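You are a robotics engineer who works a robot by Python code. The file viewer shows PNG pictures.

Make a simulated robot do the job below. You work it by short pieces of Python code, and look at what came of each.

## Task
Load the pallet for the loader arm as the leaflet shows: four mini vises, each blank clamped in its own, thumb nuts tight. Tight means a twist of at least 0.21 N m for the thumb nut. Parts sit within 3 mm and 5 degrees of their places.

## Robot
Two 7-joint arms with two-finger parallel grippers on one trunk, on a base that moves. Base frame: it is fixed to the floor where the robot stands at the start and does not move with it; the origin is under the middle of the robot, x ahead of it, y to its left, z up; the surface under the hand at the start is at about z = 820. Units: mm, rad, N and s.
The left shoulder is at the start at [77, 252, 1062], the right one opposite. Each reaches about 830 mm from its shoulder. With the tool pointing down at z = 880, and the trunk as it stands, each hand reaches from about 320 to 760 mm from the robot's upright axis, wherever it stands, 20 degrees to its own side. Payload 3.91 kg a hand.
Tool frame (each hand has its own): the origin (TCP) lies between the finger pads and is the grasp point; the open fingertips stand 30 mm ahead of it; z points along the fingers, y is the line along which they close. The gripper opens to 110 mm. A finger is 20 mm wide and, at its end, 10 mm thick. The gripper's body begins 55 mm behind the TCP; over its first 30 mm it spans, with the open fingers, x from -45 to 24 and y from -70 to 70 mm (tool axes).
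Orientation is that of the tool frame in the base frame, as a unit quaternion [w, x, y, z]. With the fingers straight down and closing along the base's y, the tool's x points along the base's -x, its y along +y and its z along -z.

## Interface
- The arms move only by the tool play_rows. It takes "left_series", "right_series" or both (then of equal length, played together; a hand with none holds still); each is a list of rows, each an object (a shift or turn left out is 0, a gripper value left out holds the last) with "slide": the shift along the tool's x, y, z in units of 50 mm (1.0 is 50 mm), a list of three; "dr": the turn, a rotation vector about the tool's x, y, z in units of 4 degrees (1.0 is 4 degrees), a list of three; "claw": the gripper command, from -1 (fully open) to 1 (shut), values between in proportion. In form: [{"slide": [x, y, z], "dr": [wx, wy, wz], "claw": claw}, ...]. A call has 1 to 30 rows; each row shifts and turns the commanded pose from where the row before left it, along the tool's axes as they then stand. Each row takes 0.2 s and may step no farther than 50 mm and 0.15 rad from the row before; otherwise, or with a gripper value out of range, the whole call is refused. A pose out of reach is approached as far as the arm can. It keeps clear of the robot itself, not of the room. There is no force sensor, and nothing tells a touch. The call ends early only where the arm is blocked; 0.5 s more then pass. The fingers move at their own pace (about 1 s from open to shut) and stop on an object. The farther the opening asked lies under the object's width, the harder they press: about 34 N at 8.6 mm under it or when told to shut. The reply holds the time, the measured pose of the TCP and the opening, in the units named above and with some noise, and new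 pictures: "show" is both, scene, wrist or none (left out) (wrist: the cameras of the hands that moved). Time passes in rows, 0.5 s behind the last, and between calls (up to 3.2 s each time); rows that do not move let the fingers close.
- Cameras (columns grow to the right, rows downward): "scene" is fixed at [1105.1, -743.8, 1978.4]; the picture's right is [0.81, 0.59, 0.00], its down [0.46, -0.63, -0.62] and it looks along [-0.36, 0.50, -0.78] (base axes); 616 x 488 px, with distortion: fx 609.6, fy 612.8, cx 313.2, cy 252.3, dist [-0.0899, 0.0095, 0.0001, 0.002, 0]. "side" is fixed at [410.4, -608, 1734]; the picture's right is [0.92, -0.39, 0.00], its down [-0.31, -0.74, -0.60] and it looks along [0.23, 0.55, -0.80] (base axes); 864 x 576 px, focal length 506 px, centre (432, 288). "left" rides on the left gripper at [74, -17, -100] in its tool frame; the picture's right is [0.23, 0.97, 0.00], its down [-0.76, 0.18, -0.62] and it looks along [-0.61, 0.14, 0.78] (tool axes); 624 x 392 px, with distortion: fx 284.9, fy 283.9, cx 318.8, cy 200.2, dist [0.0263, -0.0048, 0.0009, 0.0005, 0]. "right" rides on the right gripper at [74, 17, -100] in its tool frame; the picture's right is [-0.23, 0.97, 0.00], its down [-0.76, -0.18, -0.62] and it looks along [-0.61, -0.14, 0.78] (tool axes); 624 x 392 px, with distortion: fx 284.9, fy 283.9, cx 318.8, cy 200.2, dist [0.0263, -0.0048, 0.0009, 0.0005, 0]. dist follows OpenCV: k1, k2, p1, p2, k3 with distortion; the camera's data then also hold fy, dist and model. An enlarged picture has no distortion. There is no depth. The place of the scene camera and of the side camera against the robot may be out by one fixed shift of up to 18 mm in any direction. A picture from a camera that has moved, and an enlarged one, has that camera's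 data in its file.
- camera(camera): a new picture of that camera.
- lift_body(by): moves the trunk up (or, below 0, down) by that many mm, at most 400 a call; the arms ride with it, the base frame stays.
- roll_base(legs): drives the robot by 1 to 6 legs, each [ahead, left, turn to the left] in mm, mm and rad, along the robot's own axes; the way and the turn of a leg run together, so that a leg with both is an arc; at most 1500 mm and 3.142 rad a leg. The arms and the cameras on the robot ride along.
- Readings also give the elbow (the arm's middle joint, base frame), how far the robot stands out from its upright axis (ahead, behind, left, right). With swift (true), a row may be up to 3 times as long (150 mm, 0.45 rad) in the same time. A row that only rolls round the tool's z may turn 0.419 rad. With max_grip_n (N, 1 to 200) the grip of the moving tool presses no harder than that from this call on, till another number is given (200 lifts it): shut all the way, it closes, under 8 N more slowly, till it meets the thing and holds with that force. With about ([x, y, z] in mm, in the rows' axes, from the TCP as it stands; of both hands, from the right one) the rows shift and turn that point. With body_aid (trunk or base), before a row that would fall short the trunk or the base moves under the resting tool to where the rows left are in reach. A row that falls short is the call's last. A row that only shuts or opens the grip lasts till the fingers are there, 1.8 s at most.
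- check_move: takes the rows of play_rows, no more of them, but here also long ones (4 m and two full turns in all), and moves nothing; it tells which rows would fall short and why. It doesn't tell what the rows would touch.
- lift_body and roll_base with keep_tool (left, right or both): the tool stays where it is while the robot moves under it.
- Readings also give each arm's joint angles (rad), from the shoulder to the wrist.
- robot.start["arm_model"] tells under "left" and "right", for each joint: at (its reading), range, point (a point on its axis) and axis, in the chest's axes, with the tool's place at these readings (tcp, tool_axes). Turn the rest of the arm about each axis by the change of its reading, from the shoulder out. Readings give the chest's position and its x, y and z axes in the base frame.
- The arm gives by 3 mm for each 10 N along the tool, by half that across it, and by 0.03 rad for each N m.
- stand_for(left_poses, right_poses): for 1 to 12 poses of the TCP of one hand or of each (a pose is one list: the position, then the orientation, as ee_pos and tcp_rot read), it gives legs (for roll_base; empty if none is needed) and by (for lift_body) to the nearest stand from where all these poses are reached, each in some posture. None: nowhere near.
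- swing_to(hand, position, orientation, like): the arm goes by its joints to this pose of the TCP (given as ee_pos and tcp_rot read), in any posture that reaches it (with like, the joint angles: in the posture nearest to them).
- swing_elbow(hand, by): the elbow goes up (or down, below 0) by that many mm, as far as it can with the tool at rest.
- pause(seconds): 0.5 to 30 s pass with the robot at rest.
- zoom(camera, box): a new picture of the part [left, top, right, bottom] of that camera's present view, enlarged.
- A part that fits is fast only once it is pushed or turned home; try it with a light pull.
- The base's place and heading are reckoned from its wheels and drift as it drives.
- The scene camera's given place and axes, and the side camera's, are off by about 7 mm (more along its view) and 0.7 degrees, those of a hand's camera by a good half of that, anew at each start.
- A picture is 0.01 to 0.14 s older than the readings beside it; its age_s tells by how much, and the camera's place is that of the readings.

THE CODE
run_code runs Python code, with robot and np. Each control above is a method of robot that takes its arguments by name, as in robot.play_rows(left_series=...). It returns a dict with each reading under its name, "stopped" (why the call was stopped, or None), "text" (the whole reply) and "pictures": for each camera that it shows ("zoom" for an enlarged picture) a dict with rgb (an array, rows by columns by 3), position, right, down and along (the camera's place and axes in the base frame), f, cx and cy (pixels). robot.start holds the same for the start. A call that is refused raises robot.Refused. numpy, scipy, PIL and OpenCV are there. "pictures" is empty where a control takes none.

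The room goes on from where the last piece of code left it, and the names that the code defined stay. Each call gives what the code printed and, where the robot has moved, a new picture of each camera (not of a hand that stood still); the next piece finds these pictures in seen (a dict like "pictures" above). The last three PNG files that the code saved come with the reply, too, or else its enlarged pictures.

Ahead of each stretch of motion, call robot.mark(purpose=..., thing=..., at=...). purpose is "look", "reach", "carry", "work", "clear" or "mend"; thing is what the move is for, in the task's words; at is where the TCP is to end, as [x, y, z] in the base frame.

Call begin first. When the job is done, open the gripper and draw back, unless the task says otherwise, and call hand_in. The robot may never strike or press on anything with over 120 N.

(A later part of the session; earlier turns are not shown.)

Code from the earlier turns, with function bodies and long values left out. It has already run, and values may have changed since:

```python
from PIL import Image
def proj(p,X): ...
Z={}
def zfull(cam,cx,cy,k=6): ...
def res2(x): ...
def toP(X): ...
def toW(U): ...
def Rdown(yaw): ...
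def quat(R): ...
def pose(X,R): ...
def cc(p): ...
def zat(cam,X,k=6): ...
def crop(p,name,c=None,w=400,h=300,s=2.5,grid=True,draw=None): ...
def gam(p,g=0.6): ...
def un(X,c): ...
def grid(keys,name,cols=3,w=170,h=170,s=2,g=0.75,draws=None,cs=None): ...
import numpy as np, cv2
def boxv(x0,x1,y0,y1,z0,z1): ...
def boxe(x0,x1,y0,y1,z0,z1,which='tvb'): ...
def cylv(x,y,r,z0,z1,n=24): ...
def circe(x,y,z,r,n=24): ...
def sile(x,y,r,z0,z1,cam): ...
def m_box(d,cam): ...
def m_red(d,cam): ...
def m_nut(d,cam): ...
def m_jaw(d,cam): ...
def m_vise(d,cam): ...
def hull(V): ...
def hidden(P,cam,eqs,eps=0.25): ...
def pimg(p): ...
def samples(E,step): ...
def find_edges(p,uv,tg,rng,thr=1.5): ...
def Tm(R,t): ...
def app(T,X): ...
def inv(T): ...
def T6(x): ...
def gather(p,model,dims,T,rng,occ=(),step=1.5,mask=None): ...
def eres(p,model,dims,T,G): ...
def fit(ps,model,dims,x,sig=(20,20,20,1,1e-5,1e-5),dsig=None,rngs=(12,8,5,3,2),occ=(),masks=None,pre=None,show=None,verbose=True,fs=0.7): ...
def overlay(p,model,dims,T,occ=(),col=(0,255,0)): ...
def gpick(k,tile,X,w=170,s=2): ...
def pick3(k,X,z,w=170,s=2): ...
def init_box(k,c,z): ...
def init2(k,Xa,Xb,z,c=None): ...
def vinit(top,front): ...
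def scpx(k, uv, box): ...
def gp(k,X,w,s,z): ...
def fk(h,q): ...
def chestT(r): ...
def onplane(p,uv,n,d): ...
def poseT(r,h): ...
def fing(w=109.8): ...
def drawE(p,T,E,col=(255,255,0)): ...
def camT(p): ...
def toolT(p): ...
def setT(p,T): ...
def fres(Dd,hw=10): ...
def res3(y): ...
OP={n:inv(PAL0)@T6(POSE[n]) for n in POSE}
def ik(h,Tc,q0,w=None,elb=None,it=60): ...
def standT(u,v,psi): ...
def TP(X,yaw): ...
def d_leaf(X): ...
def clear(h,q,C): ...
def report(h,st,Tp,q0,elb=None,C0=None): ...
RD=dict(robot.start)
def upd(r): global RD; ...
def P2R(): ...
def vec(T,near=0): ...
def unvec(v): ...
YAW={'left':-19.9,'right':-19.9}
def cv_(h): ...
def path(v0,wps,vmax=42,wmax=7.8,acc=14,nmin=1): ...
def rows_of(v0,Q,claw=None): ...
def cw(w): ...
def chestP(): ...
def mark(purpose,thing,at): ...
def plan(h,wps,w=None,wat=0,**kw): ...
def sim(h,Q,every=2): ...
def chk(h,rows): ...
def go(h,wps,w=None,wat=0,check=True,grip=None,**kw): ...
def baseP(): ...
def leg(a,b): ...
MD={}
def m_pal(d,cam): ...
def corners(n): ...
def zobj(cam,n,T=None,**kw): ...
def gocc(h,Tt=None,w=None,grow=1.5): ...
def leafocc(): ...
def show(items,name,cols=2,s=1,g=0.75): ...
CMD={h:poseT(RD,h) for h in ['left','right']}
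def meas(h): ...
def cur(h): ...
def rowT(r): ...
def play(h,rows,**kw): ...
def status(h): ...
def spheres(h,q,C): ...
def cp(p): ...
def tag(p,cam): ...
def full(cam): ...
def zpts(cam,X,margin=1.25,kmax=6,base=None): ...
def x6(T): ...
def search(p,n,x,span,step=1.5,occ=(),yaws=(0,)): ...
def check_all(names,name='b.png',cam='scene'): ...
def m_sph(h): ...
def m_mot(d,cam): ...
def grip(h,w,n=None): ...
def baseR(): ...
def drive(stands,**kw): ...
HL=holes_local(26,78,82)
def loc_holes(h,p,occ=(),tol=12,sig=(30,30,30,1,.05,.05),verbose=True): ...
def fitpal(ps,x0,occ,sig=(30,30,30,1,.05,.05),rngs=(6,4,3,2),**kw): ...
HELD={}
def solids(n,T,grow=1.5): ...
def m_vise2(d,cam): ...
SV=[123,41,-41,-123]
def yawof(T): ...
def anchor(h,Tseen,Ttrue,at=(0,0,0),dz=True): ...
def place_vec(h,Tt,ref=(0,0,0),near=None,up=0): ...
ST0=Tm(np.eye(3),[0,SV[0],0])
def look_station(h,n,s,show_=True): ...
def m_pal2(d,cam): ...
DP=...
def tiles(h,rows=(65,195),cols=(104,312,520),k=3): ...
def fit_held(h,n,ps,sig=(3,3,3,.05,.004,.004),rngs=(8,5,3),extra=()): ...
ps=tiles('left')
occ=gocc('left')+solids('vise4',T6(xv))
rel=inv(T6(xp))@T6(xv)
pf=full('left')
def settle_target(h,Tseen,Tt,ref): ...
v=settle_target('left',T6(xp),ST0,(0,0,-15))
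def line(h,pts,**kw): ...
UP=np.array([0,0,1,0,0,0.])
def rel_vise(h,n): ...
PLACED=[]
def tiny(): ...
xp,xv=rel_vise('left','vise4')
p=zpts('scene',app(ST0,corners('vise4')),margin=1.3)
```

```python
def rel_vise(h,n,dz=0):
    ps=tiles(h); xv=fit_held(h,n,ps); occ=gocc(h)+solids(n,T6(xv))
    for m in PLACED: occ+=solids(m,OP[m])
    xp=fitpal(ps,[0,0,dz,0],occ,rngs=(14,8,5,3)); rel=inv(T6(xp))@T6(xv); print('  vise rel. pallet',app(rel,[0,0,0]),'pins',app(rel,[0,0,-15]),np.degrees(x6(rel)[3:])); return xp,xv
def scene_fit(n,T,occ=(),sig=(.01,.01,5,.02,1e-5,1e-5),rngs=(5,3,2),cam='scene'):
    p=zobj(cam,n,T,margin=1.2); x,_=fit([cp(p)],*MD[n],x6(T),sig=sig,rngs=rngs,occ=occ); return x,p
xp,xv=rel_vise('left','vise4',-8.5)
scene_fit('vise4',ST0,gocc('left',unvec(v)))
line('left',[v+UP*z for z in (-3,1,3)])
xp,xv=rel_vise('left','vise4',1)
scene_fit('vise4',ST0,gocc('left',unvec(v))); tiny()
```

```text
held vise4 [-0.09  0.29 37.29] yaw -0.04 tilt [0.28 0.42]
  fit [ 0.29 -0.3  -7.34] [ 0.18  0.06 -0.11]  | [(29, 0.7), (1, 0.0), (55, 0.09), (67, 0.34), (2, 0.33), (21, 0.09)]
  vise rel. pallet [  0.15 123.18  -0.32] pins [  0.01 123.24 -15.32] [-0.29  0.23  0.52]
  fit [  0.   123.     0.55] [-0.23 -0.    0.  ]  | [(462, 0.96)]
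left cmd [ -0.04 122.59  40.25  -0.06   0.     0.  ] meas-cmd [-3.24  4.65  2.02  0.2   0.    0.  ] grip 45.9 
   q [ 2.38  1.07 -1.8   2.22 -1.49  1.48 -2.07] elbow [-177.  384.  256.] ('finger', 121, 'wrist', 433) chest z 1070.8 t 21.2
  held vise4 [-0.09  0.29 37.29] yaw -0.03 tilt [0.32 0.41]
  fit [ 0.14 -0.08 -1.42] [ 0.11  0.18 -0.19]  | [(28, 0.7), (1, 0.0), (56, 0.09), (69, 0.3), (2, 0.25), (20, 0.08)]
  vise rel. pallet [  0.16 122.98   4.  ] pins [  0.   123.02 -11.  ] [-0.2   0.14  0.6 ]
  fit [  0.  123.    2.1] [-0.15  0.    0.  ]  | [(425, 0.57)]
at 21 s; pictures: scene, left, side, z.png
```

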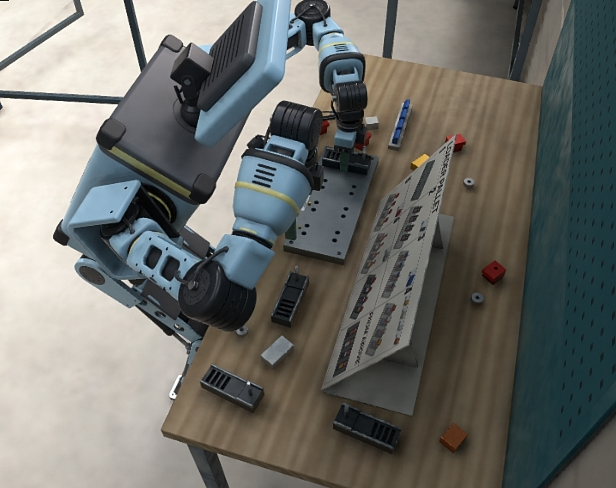

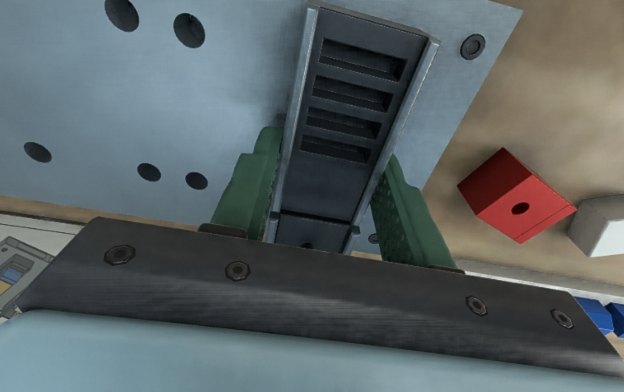

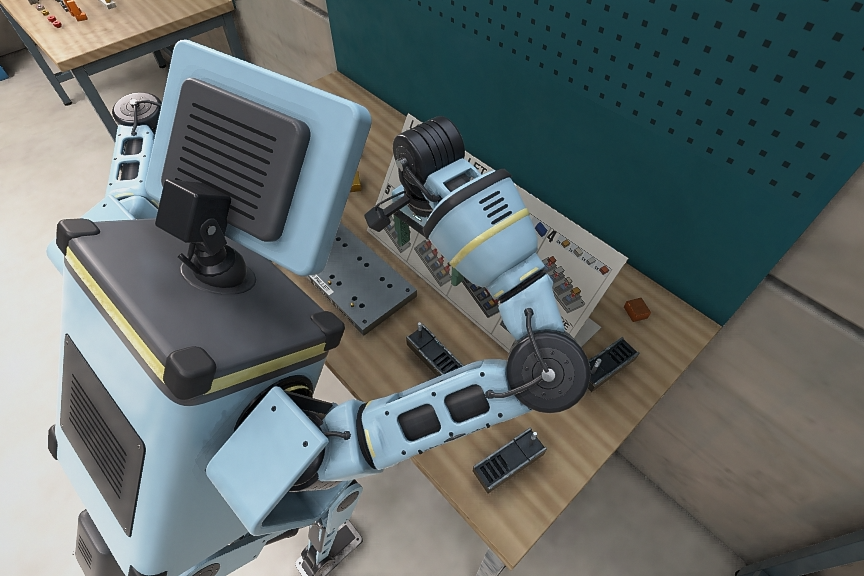

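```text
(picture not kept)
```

```python
line('left',[v+UP*z for z in (9,15,17,13,7,1,-4,-9,-12.5,-14.5,-14.5)])
xp,xv=rel_vise('left','vise4',-14.3)
p=zobj('scene','vise4',ST0,margin=1.2); x,_=fit([cp(p)],*MD['vise4'],x6(ST0),sig=(2,2,.01,.02,1e-5,1e-5),rngs=(4,3,2),occ=gocc('left',unvec(v)))
show([(cp(p),[(*MD['vise4'],ST0,gocc('left',unvec(v))),(*MD['pal'],np.eye(4),solids('vise4',ST0))])],'a.png',cols=1,s=1.5)
```

```text
left cmd [ -0.04 122.59  22.75  -0.06   0.     0.  ] meas-cmd [-4.52  4.05 15.12  0.09  0.05 -0.36] grip 45.9 
   q [ 2.36  1.07 -1.81  2.21 -1.51  1.47 -2.07] elbow [-173.  381.  257.] ('finger', 119, 'wrist', 434) chest z 1072.9 t 23.7
  held vise4 [ 0.01  0.31 37.16] yaw 0.05 tilt [0.34 0.64]
  fit [  0.14  -0.44 -14.28] [0.17 0.08 0.16]  | [(29, 0.74), (1, 0.0), (55, 0.1), (68, 0.31), (2, 0.3), (21, 0.08)]
  vise rel. pallet [  0.17 123.33  -0.3 ] pins [  0.05 123.4  -15.3 ] [-0.18  0.26  0.48]
  fit [  0.47 123.82   0.  ] [-0.28  0.    0.  ]  | [(457, 0.28)]
at 24 s; pictures: scene, left, side, a.png
```

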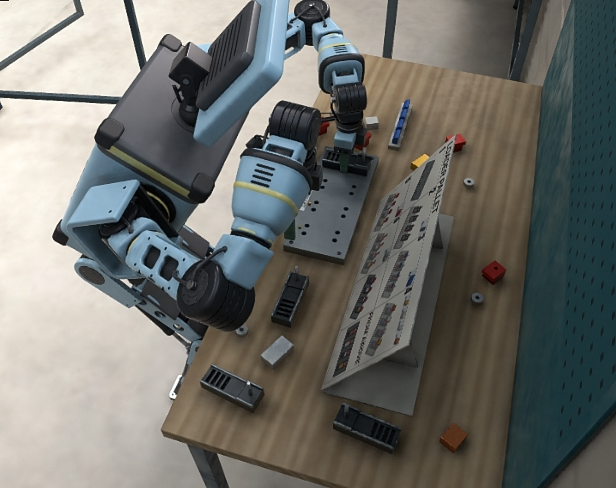

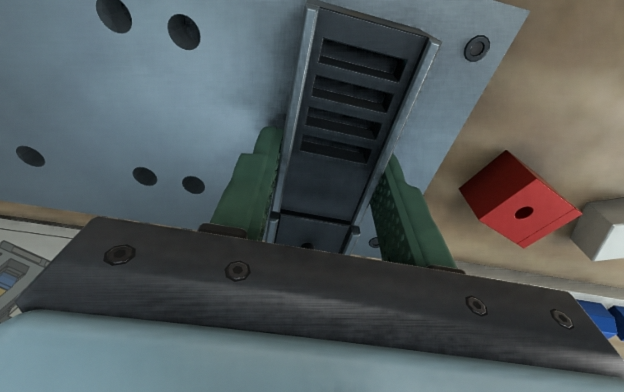

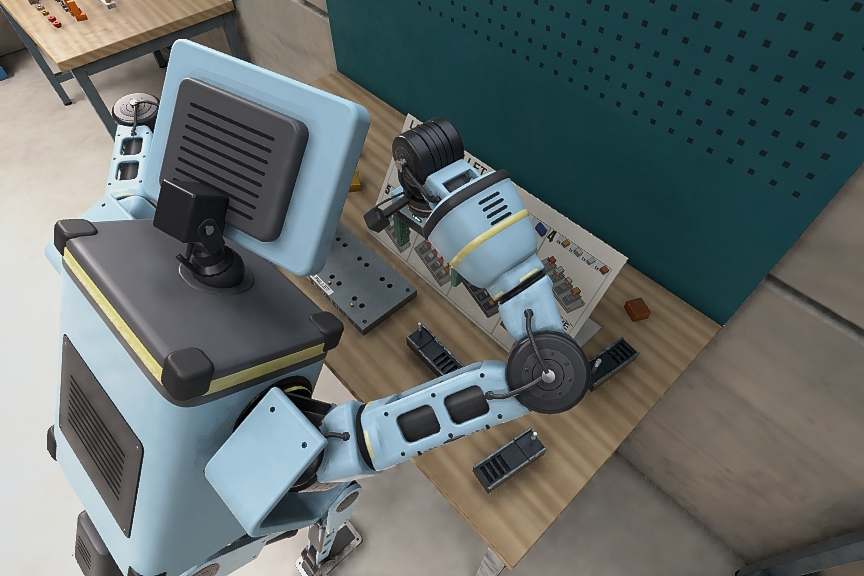

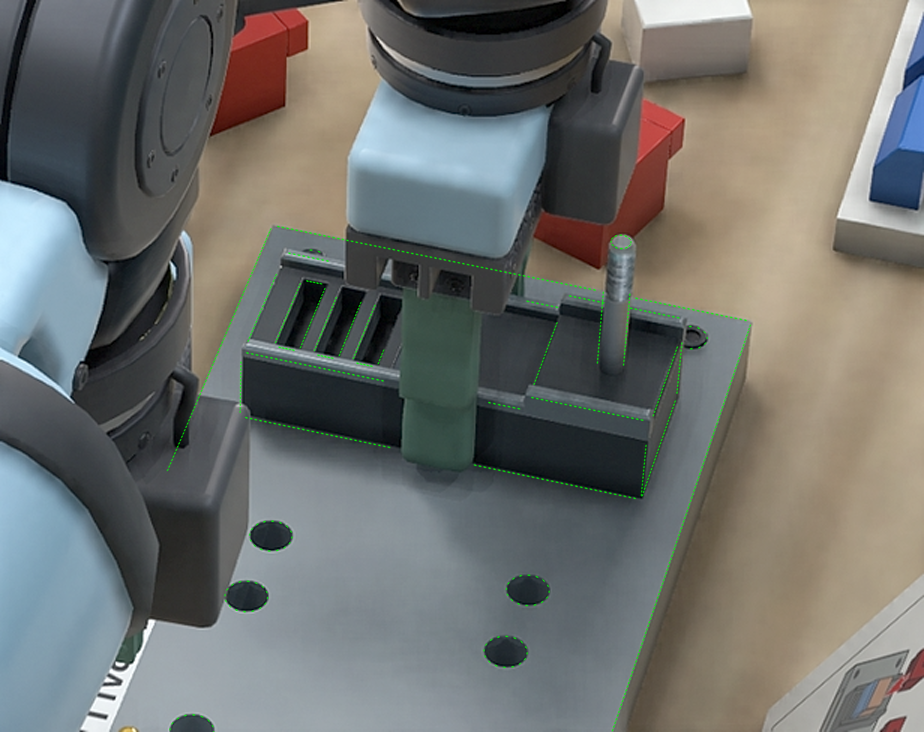

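```python
line('left',[v+UP*z for z in (-8,-2,1.5,2)])
xp,xv=rel_vise('left','vise4',0); tiny()
```

```text
left cmd [ -0.04 122.59  39.25  -0.06   0.     0.  ] meas-cmd [-3.57  5.19  1.12  0.2  -0.32  0.17] grip 45.9 
   q [ 2.37  1.07 -1.8   2.21 -1.5   1.48 -2.07] elbow [-179.  385.  254.] ('finger', 120, 'wrist', 432) chest z 1071.7 t 24.8
  held vise4 [ 0.02  0.32 37.19] yaw 0.05 tilt [0.37 0.68]
  fit [-0.22 -0.56 -1.45] [ 0.02  0.39 -0.28]  | [(27, 0.74), (1, 0.0), (55, 0.1), (69, 0.34), (2, 0.26), (20, 0.08)]
  vise rel. pallet [  0.21 123.49   2.67] pins [ -0.04 123.49 -12.33] [-0.03 -0.02  0.96]
at 25 s; pictures: scene, left, side, z.png
```

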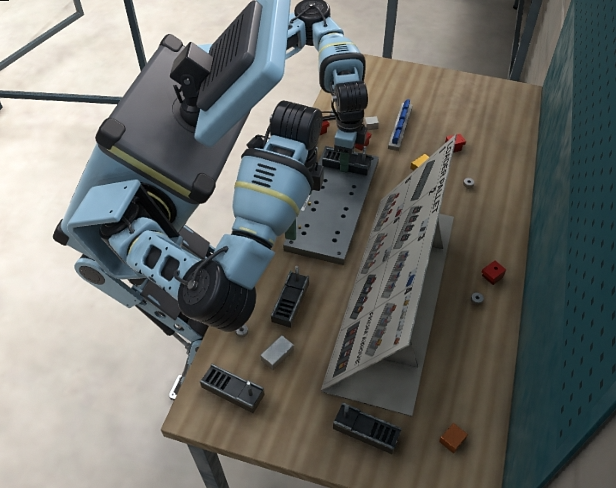

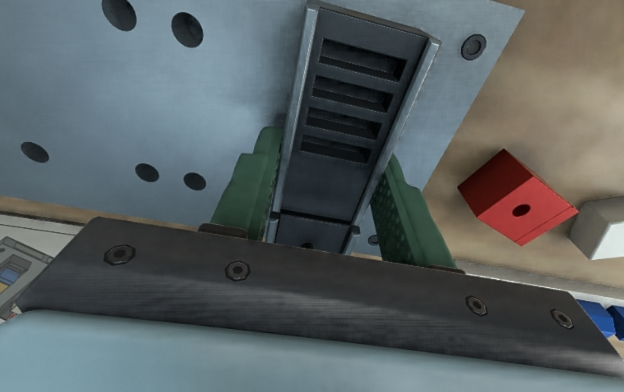

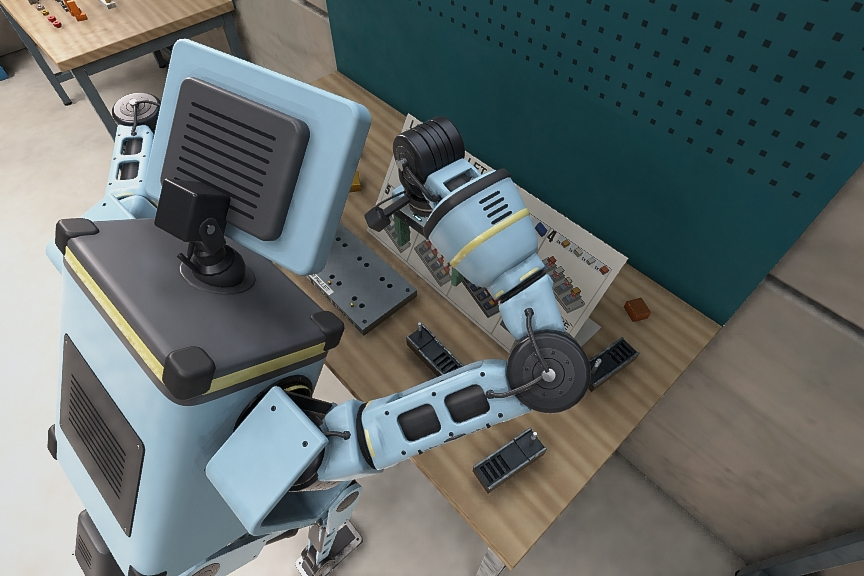

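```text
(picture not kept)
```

```python
def fpts(w):
    P=[]
    for sg in(-1,1):
        for z,t,hw in[(30,10,10),(20,10,10),(9,17,11),(-5,17,11),(-25,17,12),(-45,17,12)]:
            P+=[[x,sg*(w/2+a),z] for x in(-hw,0,hw) for a in(0,t/2,t)]
    P+=[[x,y,-55] for x in(-24,-12,0,12,24) for y in np.linspace(-57,57,15)]+[[x,y,-60] for x in(-45,-35) for y in(-15,0,15)]
    return np.array(P,float)
def dense(n):
    m,d=MD[n]; out=[]
    for V in m(d,np.array([0,0,1e4]))[1]:
        lo,hi=V.min(0),V.max(0); out+=[[x,y,lo[2]] for x in np.linspace(lo[0],hi[0],max(2,int((hi[0]-lo[0])/6))) for y in np.linspace(lo[1],hi[1],max(2,int((hi[1]-lo[1])/6)))]
    if n[:4]=='vise': out+=[[x,y,-15] for x in(-45,-39,-33,33,39,45) for y in(-19,-13,-7,7,13,19)]
    if n[:3]=='jaw': out+=[[x,y,-7] for x in(-4,4) for y in(-15,-7,0,7,15)]
    if n[:3]=='nut': out+=[[x,y,-4.5] for x in(-6,6) for y in(-6,6)]
    return np.array(out,float)
def objclear(h,Q,w,held=None,skip=(),H=None):
    "least gap of fingers, body and held part to the other parts along the path"
    Q=np.array(Q); Q=np.vstack([Q[:-1]+(Q[1:]-Q[:-1])*t for t in(0,.33,.67)]+[Q[-1:]]); P=fpts(w)
    if held: P=np.vstack([P,app(HELD[h] if H is None else H,dense(held))])
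    X=np.vstack([app(unvec(v),P) for v in Q]); res=[]
    for n in OP:
        if n==held or n in skip or n in HELDN.values(): continue
        k=np.linalg.norm(X[:,:2]-OP[n][:2,3],axis=1)<(260 if n=='pal' else 120)
        if not k.any(): continue
        d=min((X[k]@q[:,:3].T+q[:,3]).max(1).min() for q in solids(n,OP[n],0)); res.append((round(float(d),1),n))
    print(' gaps',sorted(res)[:4],'leaflet',round(d_leaf(X).min()))
HELDN={'left':None,'right':None}
def release(h,n,T,w):
    grip(h,w); OP[n]=T; HELDN[h]=None
    if n not in PLACED: PLACED.append(n)
line('left',[v+UP*z for z in (0,-2.5,-1.5)])
mark('clear','mini vise',[105,278,75])
release('left','vise4',ST0,62)
wps=[[0,124,78,0],[25,185,112,35],[105,278.5,72,90]]
Q,rows=plan('left',wps); objclear('left',Q,62); sim('left',Q)
go('left',wps,w=36,wat=0.5)
x,p=scene_fit('vise4',ST0,sig=(2,2,.01,.02,1e-5,1e-5)); tiny()
```

```text
left cmd [ -0.04 122.59  35.75  -0.06   0.     0.  ] meas-cmd [-2.89  4.73  2.92  0.2  -0.23  0.04] grip 45.9 
   q [ 2.36  1.07 -1.8   2.21 -1.51  1.48 -2.07] elbow [-175.  378.  258.] ('finger', 119, 'wrist', 433) chest z 1071.7 t 25.5
grip 61.9 t 26.2
 gaps [(4.5, 'vise4'), (18.7, 'pal'), (28.6, 'jaw0'), (28.6, 'jaw1')] leaflet 115
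 sim: leaflet ('finger', 115) wall ('body', 332) max err 0.0 end q [ 2.42  1.09 -1.83  1.62 -1.44  1.55 -1.12] elbow [-184.  386.  263.]
left cmd [105.  278.5  72.   90.    0.    0. ] meas-cmd [-2.67  5.98  4.07  0.05 -0.48  0.08] grip 35.8 
   q [ 2.42  1.1  -1.83  1.61 -1.44  1.56 -1.14] elbow [-188.  391.  262.] ('cam', 155, 'body', 334) chest z 1072.6 t 29.6
  fit [  0.51 123.91   0.  ] [-0.13 -0.    0.  ]  | [(622, 0.28)]
at 30 s; pictures: scene, left, side, z.png
```

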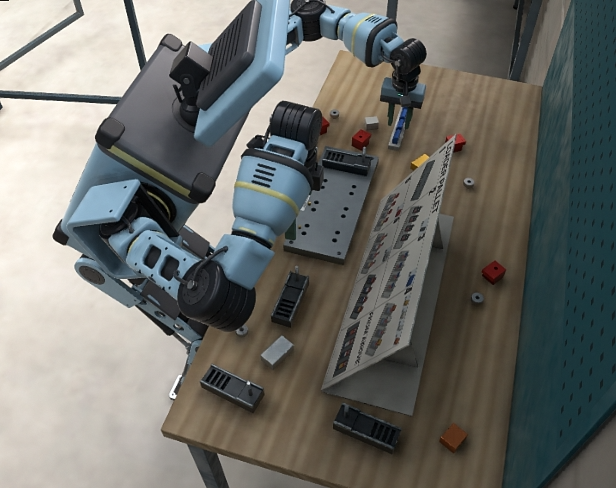

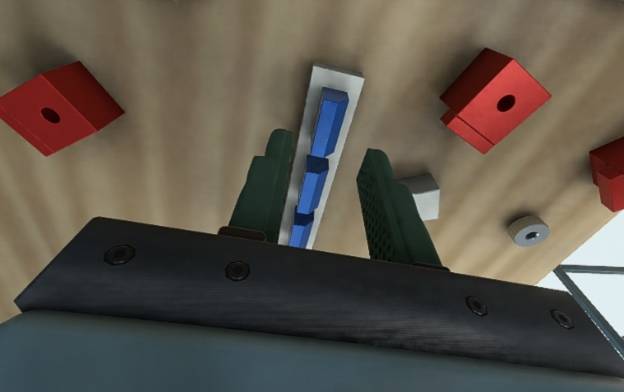

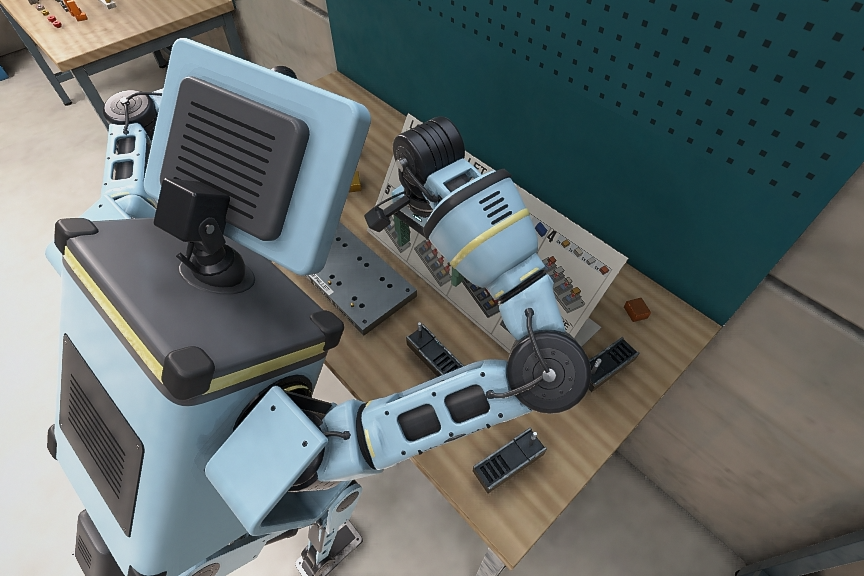

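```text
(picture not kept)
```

```python
def pregrasp(n,yaw_near,zoff,up,xoff=0):
    T=OP[n]; y=np.degrees(yawof(T)); y=yaw_near+(y-yaw_near+90)%180-90
    return np.r_[app(T,[xoff,0,zoff])+[0,0,up],y,0,0]
g=pregrasp('vise1',-90,36.5,0); print(g)
wps=[g+UP*85]
Q,rows=plan('right',wps); sim('right',Q)
mark('reach','mini vise',g)
go('right',wps,w=64)
def locate(h,n,span=4,zfix=True,yaws=(0,),name='a.png',extra=(),rngs=(8,5,3,2),margin=1.15):
    p=zobj(h,n,margin=margin); occ=gocc(h)+list(extra); q=cp(p); x0=x6(OP[n])
    x=search(q,n,x0,span,0.5,yaws=yaws)
    x,_=fit([q],*MD[n],x,sig=(9,9,.01,1e-5 if n[:3]=='nut' else 1,1e-5,1e-5),rngs=rngs,occ=occ,verbose=False)
    xf,_=fit([q],*MD[n],x,sig=(9,9,9,1e-5 if n[:3]=='nut' else 1,.003,.003),rngs=(4,3,2),occ=occ)
    print('  locate',n,'z fixed',(x-x0)[:3],round(np.degrees(x[3]-x0[3]),2),' z free',(xf-x0)[:3])
    uv=proj(q,app(T6(xf),corners(n))); c=(uv.min(0)+uv.max(0))/2; 
    crop(gam(q),name,c=c,w=624,h=388,s=.7,grid=False,draw=overlay(q,*MD[n],T6(xf),occ))
    return x,xf
x,xf=locate('right','vise1',span=6)
```

```text
[  -8.9  -333.45   28.69  -92.02    0.      0.  ]
 sim: leaflet ('finger', 94) wall ('wrist', 421) max err 0.0 end q [ 2.39  0.89 -1.56  2.27 -1.31  1.62 -0.08] elbow [ -74. -634.  280.]
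right cmd [  -8.9  -333.45  113.69  -92.02    0.      0.  ] meas-cmd [-0.89  1.07 -0.42 -0.15  0.    0.  ] grip 64.0 
   q [ 2.5   0.87 -1.69  2.27 -1.29  1.55 -0.09] elbow [ -79. -633.  301.] ('finger', 114, 'wrist', 435) chest z 1072.6 t 33.1
  fit [ -10.96 -331.84   -7.72] [87.78 -0.05  0.1 ]  | [(454, 0.34)]
  locate vise1 z fixed [-2.11  1.62  0.  ] -0.21  z free [-2.06  1.61  0.09]
at 33 s; pictures: scene, right, side, a.png
```

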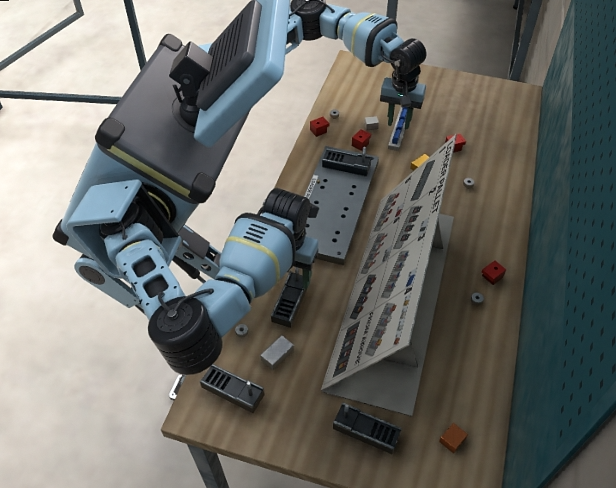

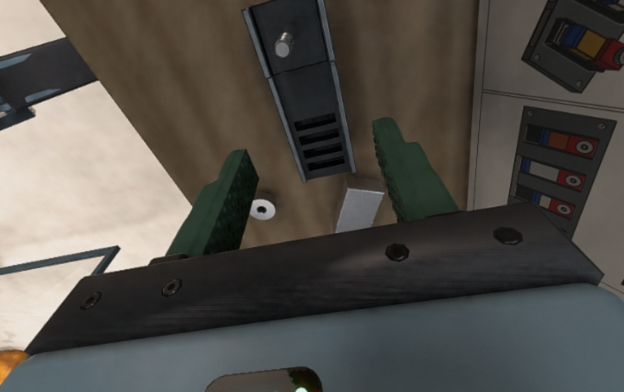

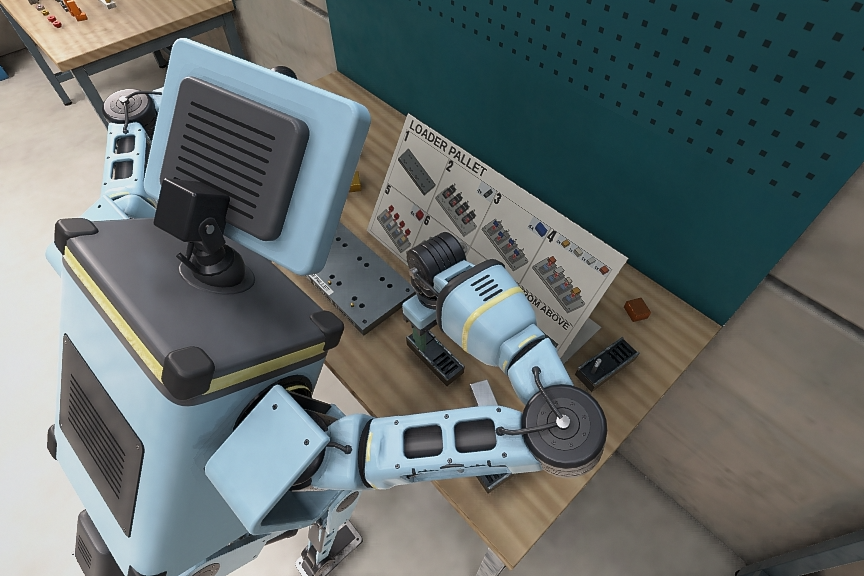

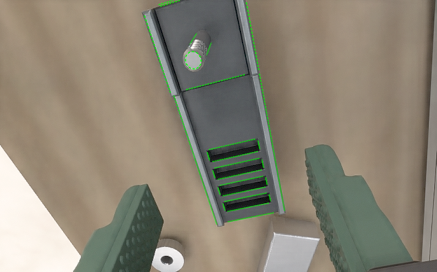

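```python
def take(h,n,T,zoff,xoff=0,n_grip=None,wps0=(),expect=None,thing=None,vmax=32):
    Told=OP[n]; OP[n]=T; g=pregrasp(n,cv_(h)[3],zoff,0,xoff); c=cv_(h)
    wps=list(wps0)+([g+UP*min(30,(c[2]-g[2])*0.5)] if np.linalg.norm((c-g)[:2])>1 else [])+[g]
    Q,rows=plan(h,wps,vmax=vmax,acc=11); objclear(h,Q,RD[h+'_grip_width'])
    go(h,wps,vmax=vmax,acc=11); grip(h,0,n_grip); HELD[h]=inv(cur(h))@T; HELD[h][1,3]=0; HELDN[h]=n
    if expect and abs(RD[h+'_grip_width']-expect)>2.5: raise Exception('grip width')
    return g
def carry(h,n,wps,**kw):
    Q,rows=plan(h,wps,**kw); objclear(h,Q,RD[h+'_grip_width'],held=n); sim(h,Q); return go(h,wps,**kw)
STN=[Tm(np.eye(3),[0,s,0]) for s in SV]
g=take('right','vise1',T6(xf),36.5,expect=45.9)
v=place_vec('right',STN[1],(0,0,-15),near=-180); print(v)
mark('carry','mini vise',v)
carry('right','vise1',[g+UP*40,[-5,-250,92,-110],[0,-20,84,-172],v+UP*34,v+UP*20])
xp,xv=rel_vise('right','vise1')
pf=full('right'); show([(cp(pf),[(*MD['pal'],T6(xp),gocc('right')+solids('vise1',T6(xv))),(*MD['vise1'],T6(xv),gocc('right'))])],'a.png',cols=1,s=1.3)
```

```text
gaps [(9.1, 'vise1'), (79.9, 'alu'), (80.8, 'nut1')] leaflet 83
right cmd [ -10.99 -331.77   28.78  -92.22    0.      0.  ] meas-cmd [-0.76  1.59 -1.21  0.14 -0.06  0.09] grip 64.0 
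   q [ 2.35  0.87 -1.81  2.32 -1.52  1.43 -0.05] elbow [ -67. -627.  263.] ('finger', 76, 'wrist', 438) chest z 1070.1 t 34.5
grip 45.8 t 35.6
[   0.09   41.01   36.5  -180.      0.      0.  ]
 gaps [(4.9, 'pal'), (20.4, 'vise4'), (24.4, 'alu'), (53.2, 'nut1')] leaflet 63
 sim: leaflet ('finger', 89) wall ('cam', 384) max err 0.0 end q [ 2.33 -0.3  -1.69  1.28 -1.35  1.46  1.61] elbow [ -17. -266.  273.]
CHECK: right hand would fall short: row 14, 15 (row 14: the arm would meet the robot's body; short by 11.0 mm and 0.017 rad; the last pose is in reach with the trunk moved by 100.0 mm; with body_aid the robot looks for a place from which the rows are in reach)
Traceback (most recent call last):
  File "code46", line 14, in <module>
    carry('right','vise1',[g+UP*40,[-5,-250,92,-110],[0,-20,84,-172],v+UP*34,v+UP*20])
    ~~~~~^^^^^^^^^^^^^^^^^^^^^^^^^^^^^^^^^^^^^^^^^^^^^^^^^^^^^^^^^^^^^^^^^^^^^^^^^^^^^
  File "code46", line 9, in carry
    Q,rows=plan(h,wps,**kw); objclear(h,Q,RD[h+'_grip_width'],held=n); sim(h,Q); return go(h,wps,**kw)
                                                                                        ~~^^^^^^^^^^^^
  File "code25", line 75, in go
    if check and not chk(h,rows): raise Exception('not in reach')
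                                  ^^^^^^^^^^^^^^^^^^^^^^^^^^^^^^^
Exception: not in reach
at 36 s; pictures: scene, right, side
```

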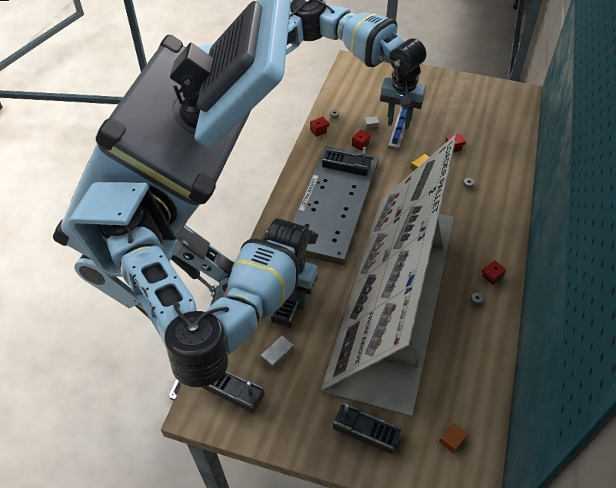

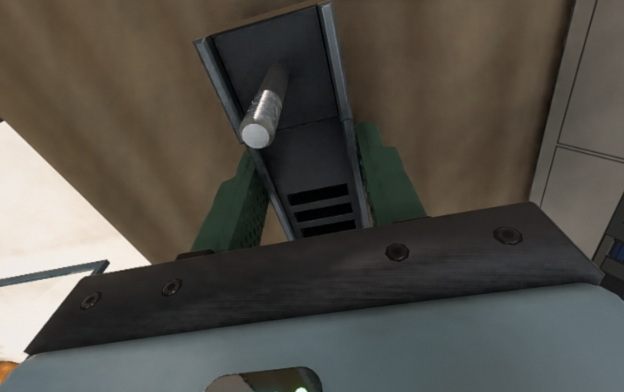

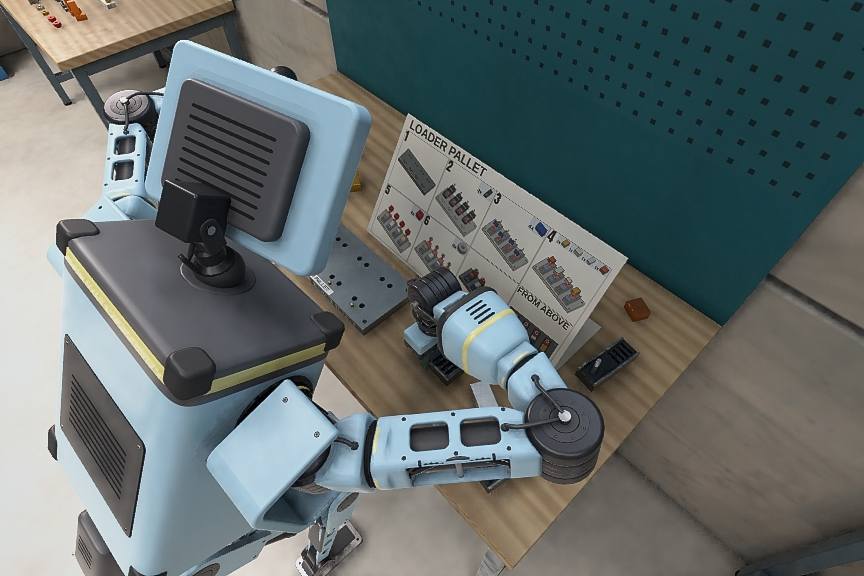

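```python
mark('carry','mini vise',v)
m0=meas('right')[:3,3]-cur('right')[:3,3]
r=upd(robot.lift_body(by=100,keep_tool='left')); print(r['text'])
CMD['right']=P2R()@Tm(np.eye(3),[0,0,100])@cur('right')
status('left'); status('right'); print(chestP()[:3,3],np.degrees(np.arcsin(-chestT(RD)[2,0])))
```

```text
clock: 37.8
left_ee_pos: [498.1, 476.3, 914.9]
left_tcp_rot: [0.003, 0.819, -0.574, 0.003]
left_grip_width: 35.8
left_joint angles: [2.154, 1.026, -1.977, 1.518, -1.463, 1.307, -1.171]
left_elbow: [199.4, 466.2, 1178.9]
right_ee_pos: [599.5, -138.8, 969.0]
right_tcp_rot: [0.002, 0.588, 0.809, 0.0]
right_grip_width: 45.8
right_joint angles: [1.726, 0.841, -1.281, 2.251, -1.658, 1.752, -0.103]
right_elbow: [633.6, -442.1, 1104.7]
trunk travel left (down, up): [-424.0, 90.0]
robot x, y, heading: [169.3, -113.7, 0.401]
stands out: [589.0, 280.0, 594.0, 552.0]
chest position: [208.7, -98.5, 1170.1]
chest axes: [[0.8383, 0.3589, -0.4105], [-0.3935, 0.9193, 0.0002], [0.3774, 0.1614, 0.9119]]
left cmd [105.  278.5  72.   90.    0.    0. ] meas-cmd [-2.48  3.57  1.87  0.05 -0.48  0.08] grip 35.8 
   q [ 2.15  1.03 -1.98  1.52 -1.46  1.31 -1.17] elbow [-182.  374.  338.] ('cam', 153, 'body', 334) chest z 1170.1 t 37.8
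right cmd [ -10.99 -331.77  128.78  -92.22    0.      0.  ] meas-cmd [-0.46  0.95 -0.81  0.3  -0.19 -0.13] grip 45.8 
   q [ 1.73  0.84 -1.28  2.25 -1.66  1.75 -0.1 ] elbow [ -83. -628.  264.] ('finger', 131, 'wrist', 438) chest z 1170.1 t 37.8
[-365.21 -159.93  329.07] 24.23441618304471
at 38 s; pictures: scene, right, side
```

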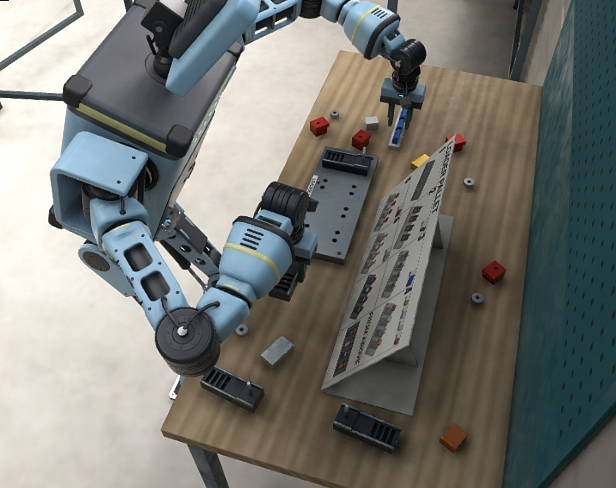

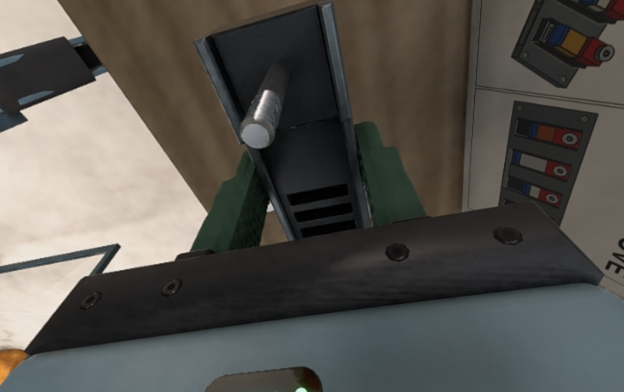

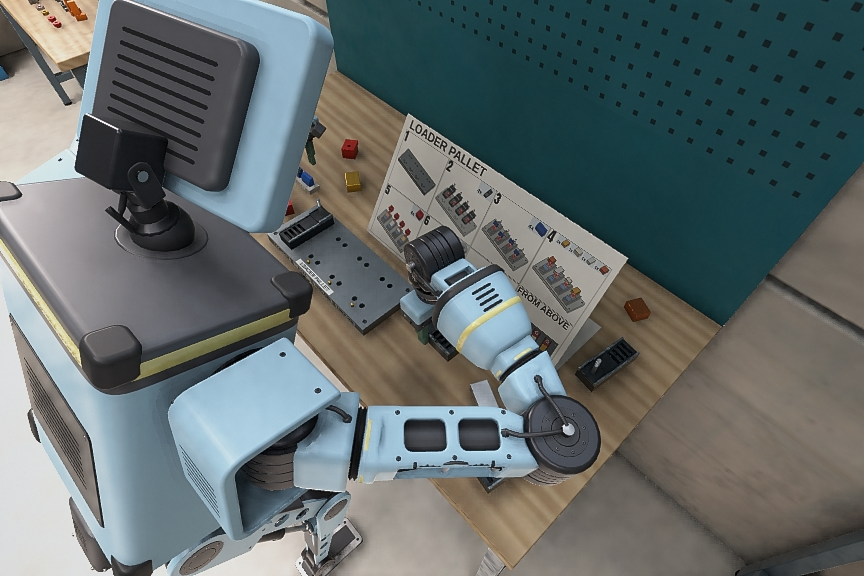

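```python
carry('right','vise1',[[0,-30,92,-172],v+UP*36,v+UP*20])
xp,xv=rel_vise('right','vise1')
pf=full('right'); show([(cp(pf),[(*MD['pal'],T6(xp),gocc('right')+solids('vise1',T6(xv))),(*MD['vise1'],T6(xv),gocc('right'))])],'a.png',cols=1,s=1.3)
```

```text
gaps [(4.9, 'pal'), (20.4, 'vise4'), (76.1, 'alu'), (83.8, 'nut1')] leaflet 63
 sim: leaflet ('cam', 91) wall ('cam', 384) max err 0.0 end q [ 1.79 -0.3  -1.57  1.18 -1.78  1.55  1.54] elbow [ -38. -265.  258.]
right cmd [   0.09   41.01   56.5  -180.      0.      0.  ] meas-cmd [-0.4   1.88 -2.03  0.03  0.    0.  ] grip 45.8 
   q [ 1.7  -0.31 -1.47  1.17 -1.9   1.63  1.51] elbow [ -47. -264.  237.] ('cam', 90, 'cam', 386) chest z 1170.5 t 41.5
  held vise1 [ 0.16  0.02 34.87] yaw 0.05 tilt [0.07 0.06]
  fit [ 0.08 -1.19 -0.17] [-0.49 -0.02 -1.16]  | [(15, 0.27), (1, 0.0), (7, 0.65), (26, 1.41), (2, 0.31), (20, 1.12)]
  vise rel. pallet [ 0.25 42.18 21.81] pins [-0.07 42.2   6.82] [0.54 0.1  1.22]
at 42 s; pictures: scene, right, side, a.png
```

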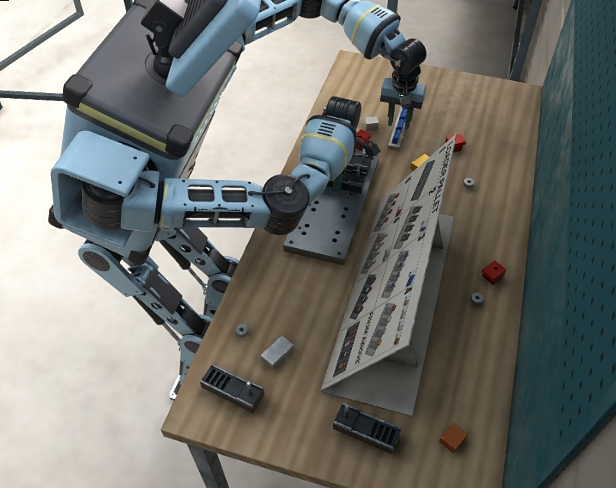

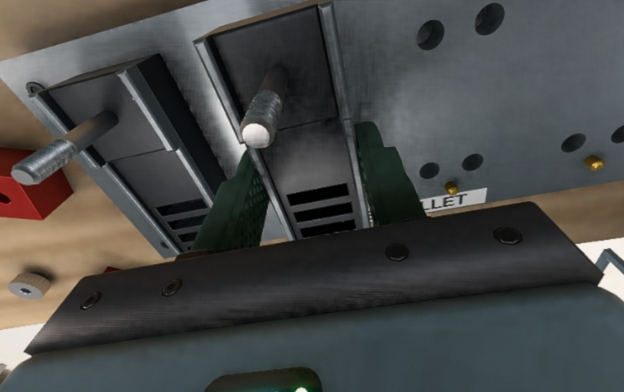

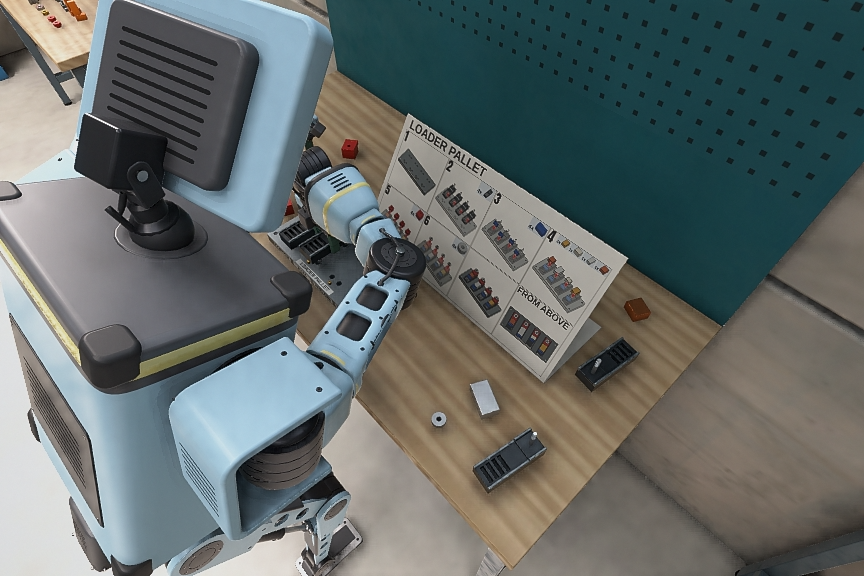

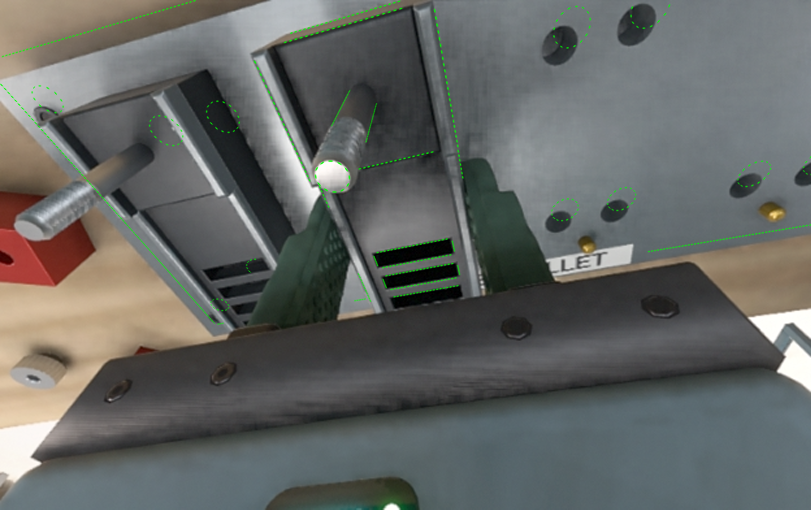

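```python
def rel_vise(h,n,dz=0,span=0):
    ps=tiles(h); xv=fit_held(h,n,ps); occ=gocc(h)+solids(n,T6(xv))
    for m in PLACED: occ+=solids(m,OP[m])
    x0=np.array([0,0,dz,0,0,0.])
    if span: x0=search(cp(tag(zfull(h,312,130,1.05),h)),'pal',x0,span,0.8)
    xp=fitpal(ps,x0,occ,rngs=(14,8,5,3)); rel=inv(T6(xp))@T6(xv); print('  vise rel. pallet',app(rel,[0,0,0]),'pins',app(rel,[0,0,-15]),np.degrees(x6(rel)[3:])); return xp,xv
xp,xv=rel_vise('right','vise1',span=12)
ps=tiles('right'); x4,_=fit([cp(p) for p in ps],*MD['vise4'],x6(T6(xp)@STN[0]),sig=(9,9,9,1,.02,.02),rngs=(8,5,3),occ=gocc('right')+solids('vise1',T6(xv)))
print('vise4 rel',x6(inv(T6(xp))@T6(x4)))
pf=full('right'); show([(cp(pf),[(*MD['pal'],T6(xp),gocc('right')+solids('vise1',T6(xv))),(*MD['vise4'],T6(x4),gocc('right'))])],'a.png',cols=1,s=1.3)
# the held vise as the fixed cameras see it
for cam in['scene','side']:
    Tv=inv(T6(xp))@T6(xv); p=zobj(cam,'vise1',Tv,margin=1.5); Z['t_'+cam]=p
show([(cp(Z['t_'+c]),[(*MD['vise1'],Tv)]) for c in['scene','side']],'b.png',s=.8)
```

```text
held vise1 [ 0.22 -0.25 34.77] yaw -0.05 tilt [ 0.25 -0.05]
  fit [-4.9   2.81  1.75] [-0.02  0.17  0.1 ]  | [(98, 0.05), (1, 0.0), (35, 0.65), (73, 0.06), (1, 0.0), (71, 0.27)]
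  vise rel. pallet [ 5.17 38.52 19.87] pins [ 5.21 38.54  4.87] [-0.04  0.08 -0.15]
  fit [ -4.29 126.14   2.55] [-0.2  -0.25  0.18]  | [(153, 0.28), (1, 0.0), (1, 0.0), (184, 0.67), (12, 0.45), (1, 0.0)]
vise4 rel [  0.57 123.33   0.42  -0.    -0.01   0.  ]
at 42 s; pictures: a.png, b.png
```

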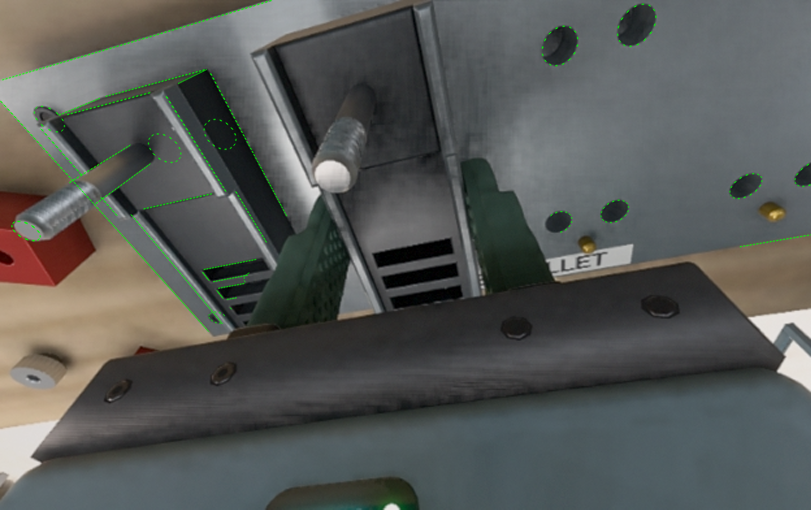

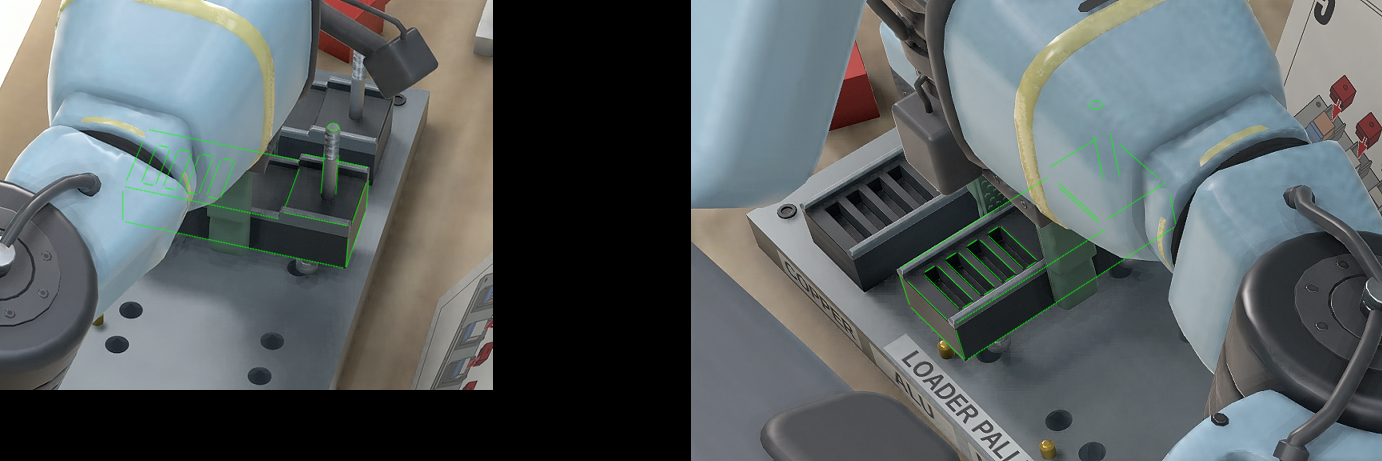

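```python
v=settle_target('right',T6(xp),STN[1],(0,0,-15)); print(v,cv_('right'))
line('right',[v+UP*z for z in (18.5,17.5,16,13,10,6,2,-1,-4)])
xp,xv=rel_vise('right','vise1',-4); tiny()
```

```text
anchor right [ 4.89 -2.81 -1.88] 0.02
[  -0.24   40.69   34.77 -179.95    0.      0.  ] [   4.98   38.21   54.62 -179.98    0.      0.  ]
right cmd [  -0.24   40.69   30.77 -179.95    0.      0.  ] meas-cmd [-4.08  3.76  5.   -0.03 -0.09  0.13] grip 45.8 
   q [ 1.67 -0.32 -1.5   1.15 -1.92  1.6   1.51] elbow [ -52. -260.  226.] ('cam', 84, 'cam', 390) chest z 1170.7 t 43.7
  held vise1 [ 0.22 -0.13 34.75] yaw 0.07 tilt [ 0.33 -0.03]
  fit [-0.73  0.34 -4.68] [-0.01  0.15 -0.02]  | [(49, 0.07), (1, 0.0), (27, 0.72), (1, 0.0), (1, 0.0), (63, 0.32)]
  vise rel. pallet [ 0.71 40.47  0.6 ] pins [  0.71  40.52 -14.4 ] [ 0.13  0.18 -0.01]
at 44 s; pictures: scene, right, side, z.png
```

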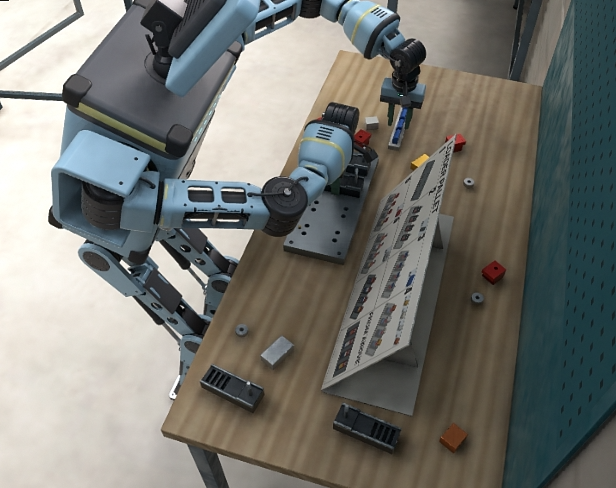

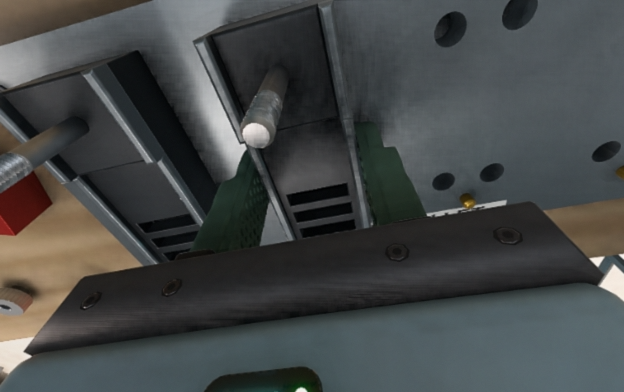

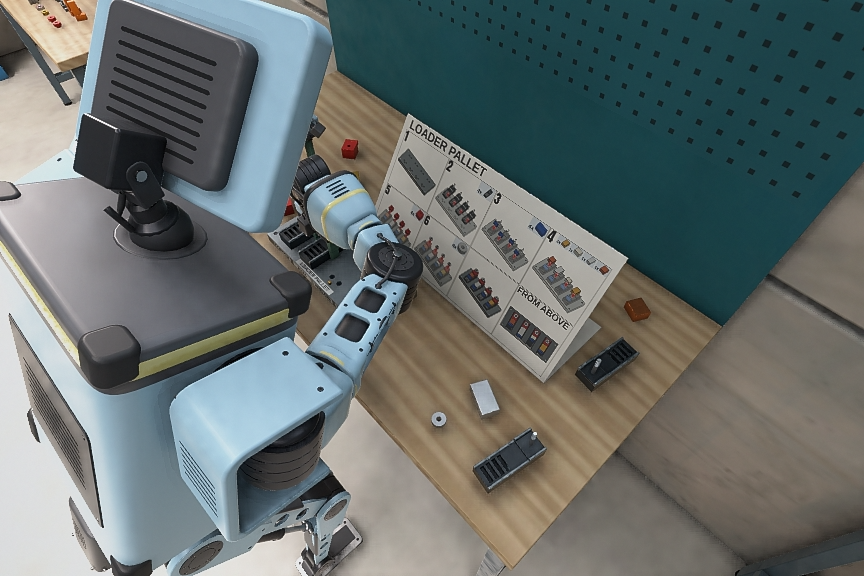

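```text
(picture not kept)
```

```python
line('right',[v+UP*z for z in (-0.5,)])
g=pregrasp('vise3',-188,36.5,0); print(g)
mark('clear','mini vise',v+UP*60)
release('right','vise1',STN[1],62)
wps=[v+UP*45,[5,-30,105,-181],[40,-480,118,-185],[130,-612,118,-187],[222,-606,108,-188]]
Q,rows=plan('right',wps); objclear('right',Q,70); sim('right',Q,1); chk('right',rows); tiny()
```

```text
right cmd [  -0.24   40.69   34.27 -179.95    0.      0.  ] meas-cmd [-4.08  3.76  1.5  -0.03 -0.09  0.13] grip 45.8 
   q [ 1.67 -0.32 -1.5   1.15 -1.92  1.6   1.51] elbow [ -52. -260.  226.] ('cam', 84, 'cam', 390) chest z 1170.5 t 44.2
[ 225.89 -578.74   28.94 -187.95    0.      0.  ]
grip 62.2 t 44.8
 gaps [(11.8, 'vise1'), (13.0, 'vise3'), (14.2, 'vise4'), (17.8, 'pal')] leaflet 31
 sim: leaflet ('body', 28) wall ('cam', 168) max err 0.0 end q [ 1.78  0.86 -1.22  1.01 -1.79  1.65  0.31] elbow [ -85. -630.  280.]
CHECK: right hand would fall short: row 2 (row 2: the arm would meet the robot's body; short by 18.0 mm and 0.0 rad; another posture of the arm reaches the last pose; with body_aid the robot looks for a place from which the rows are in reach)
at 45 s; pictures: scene, right, side, z.png
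```

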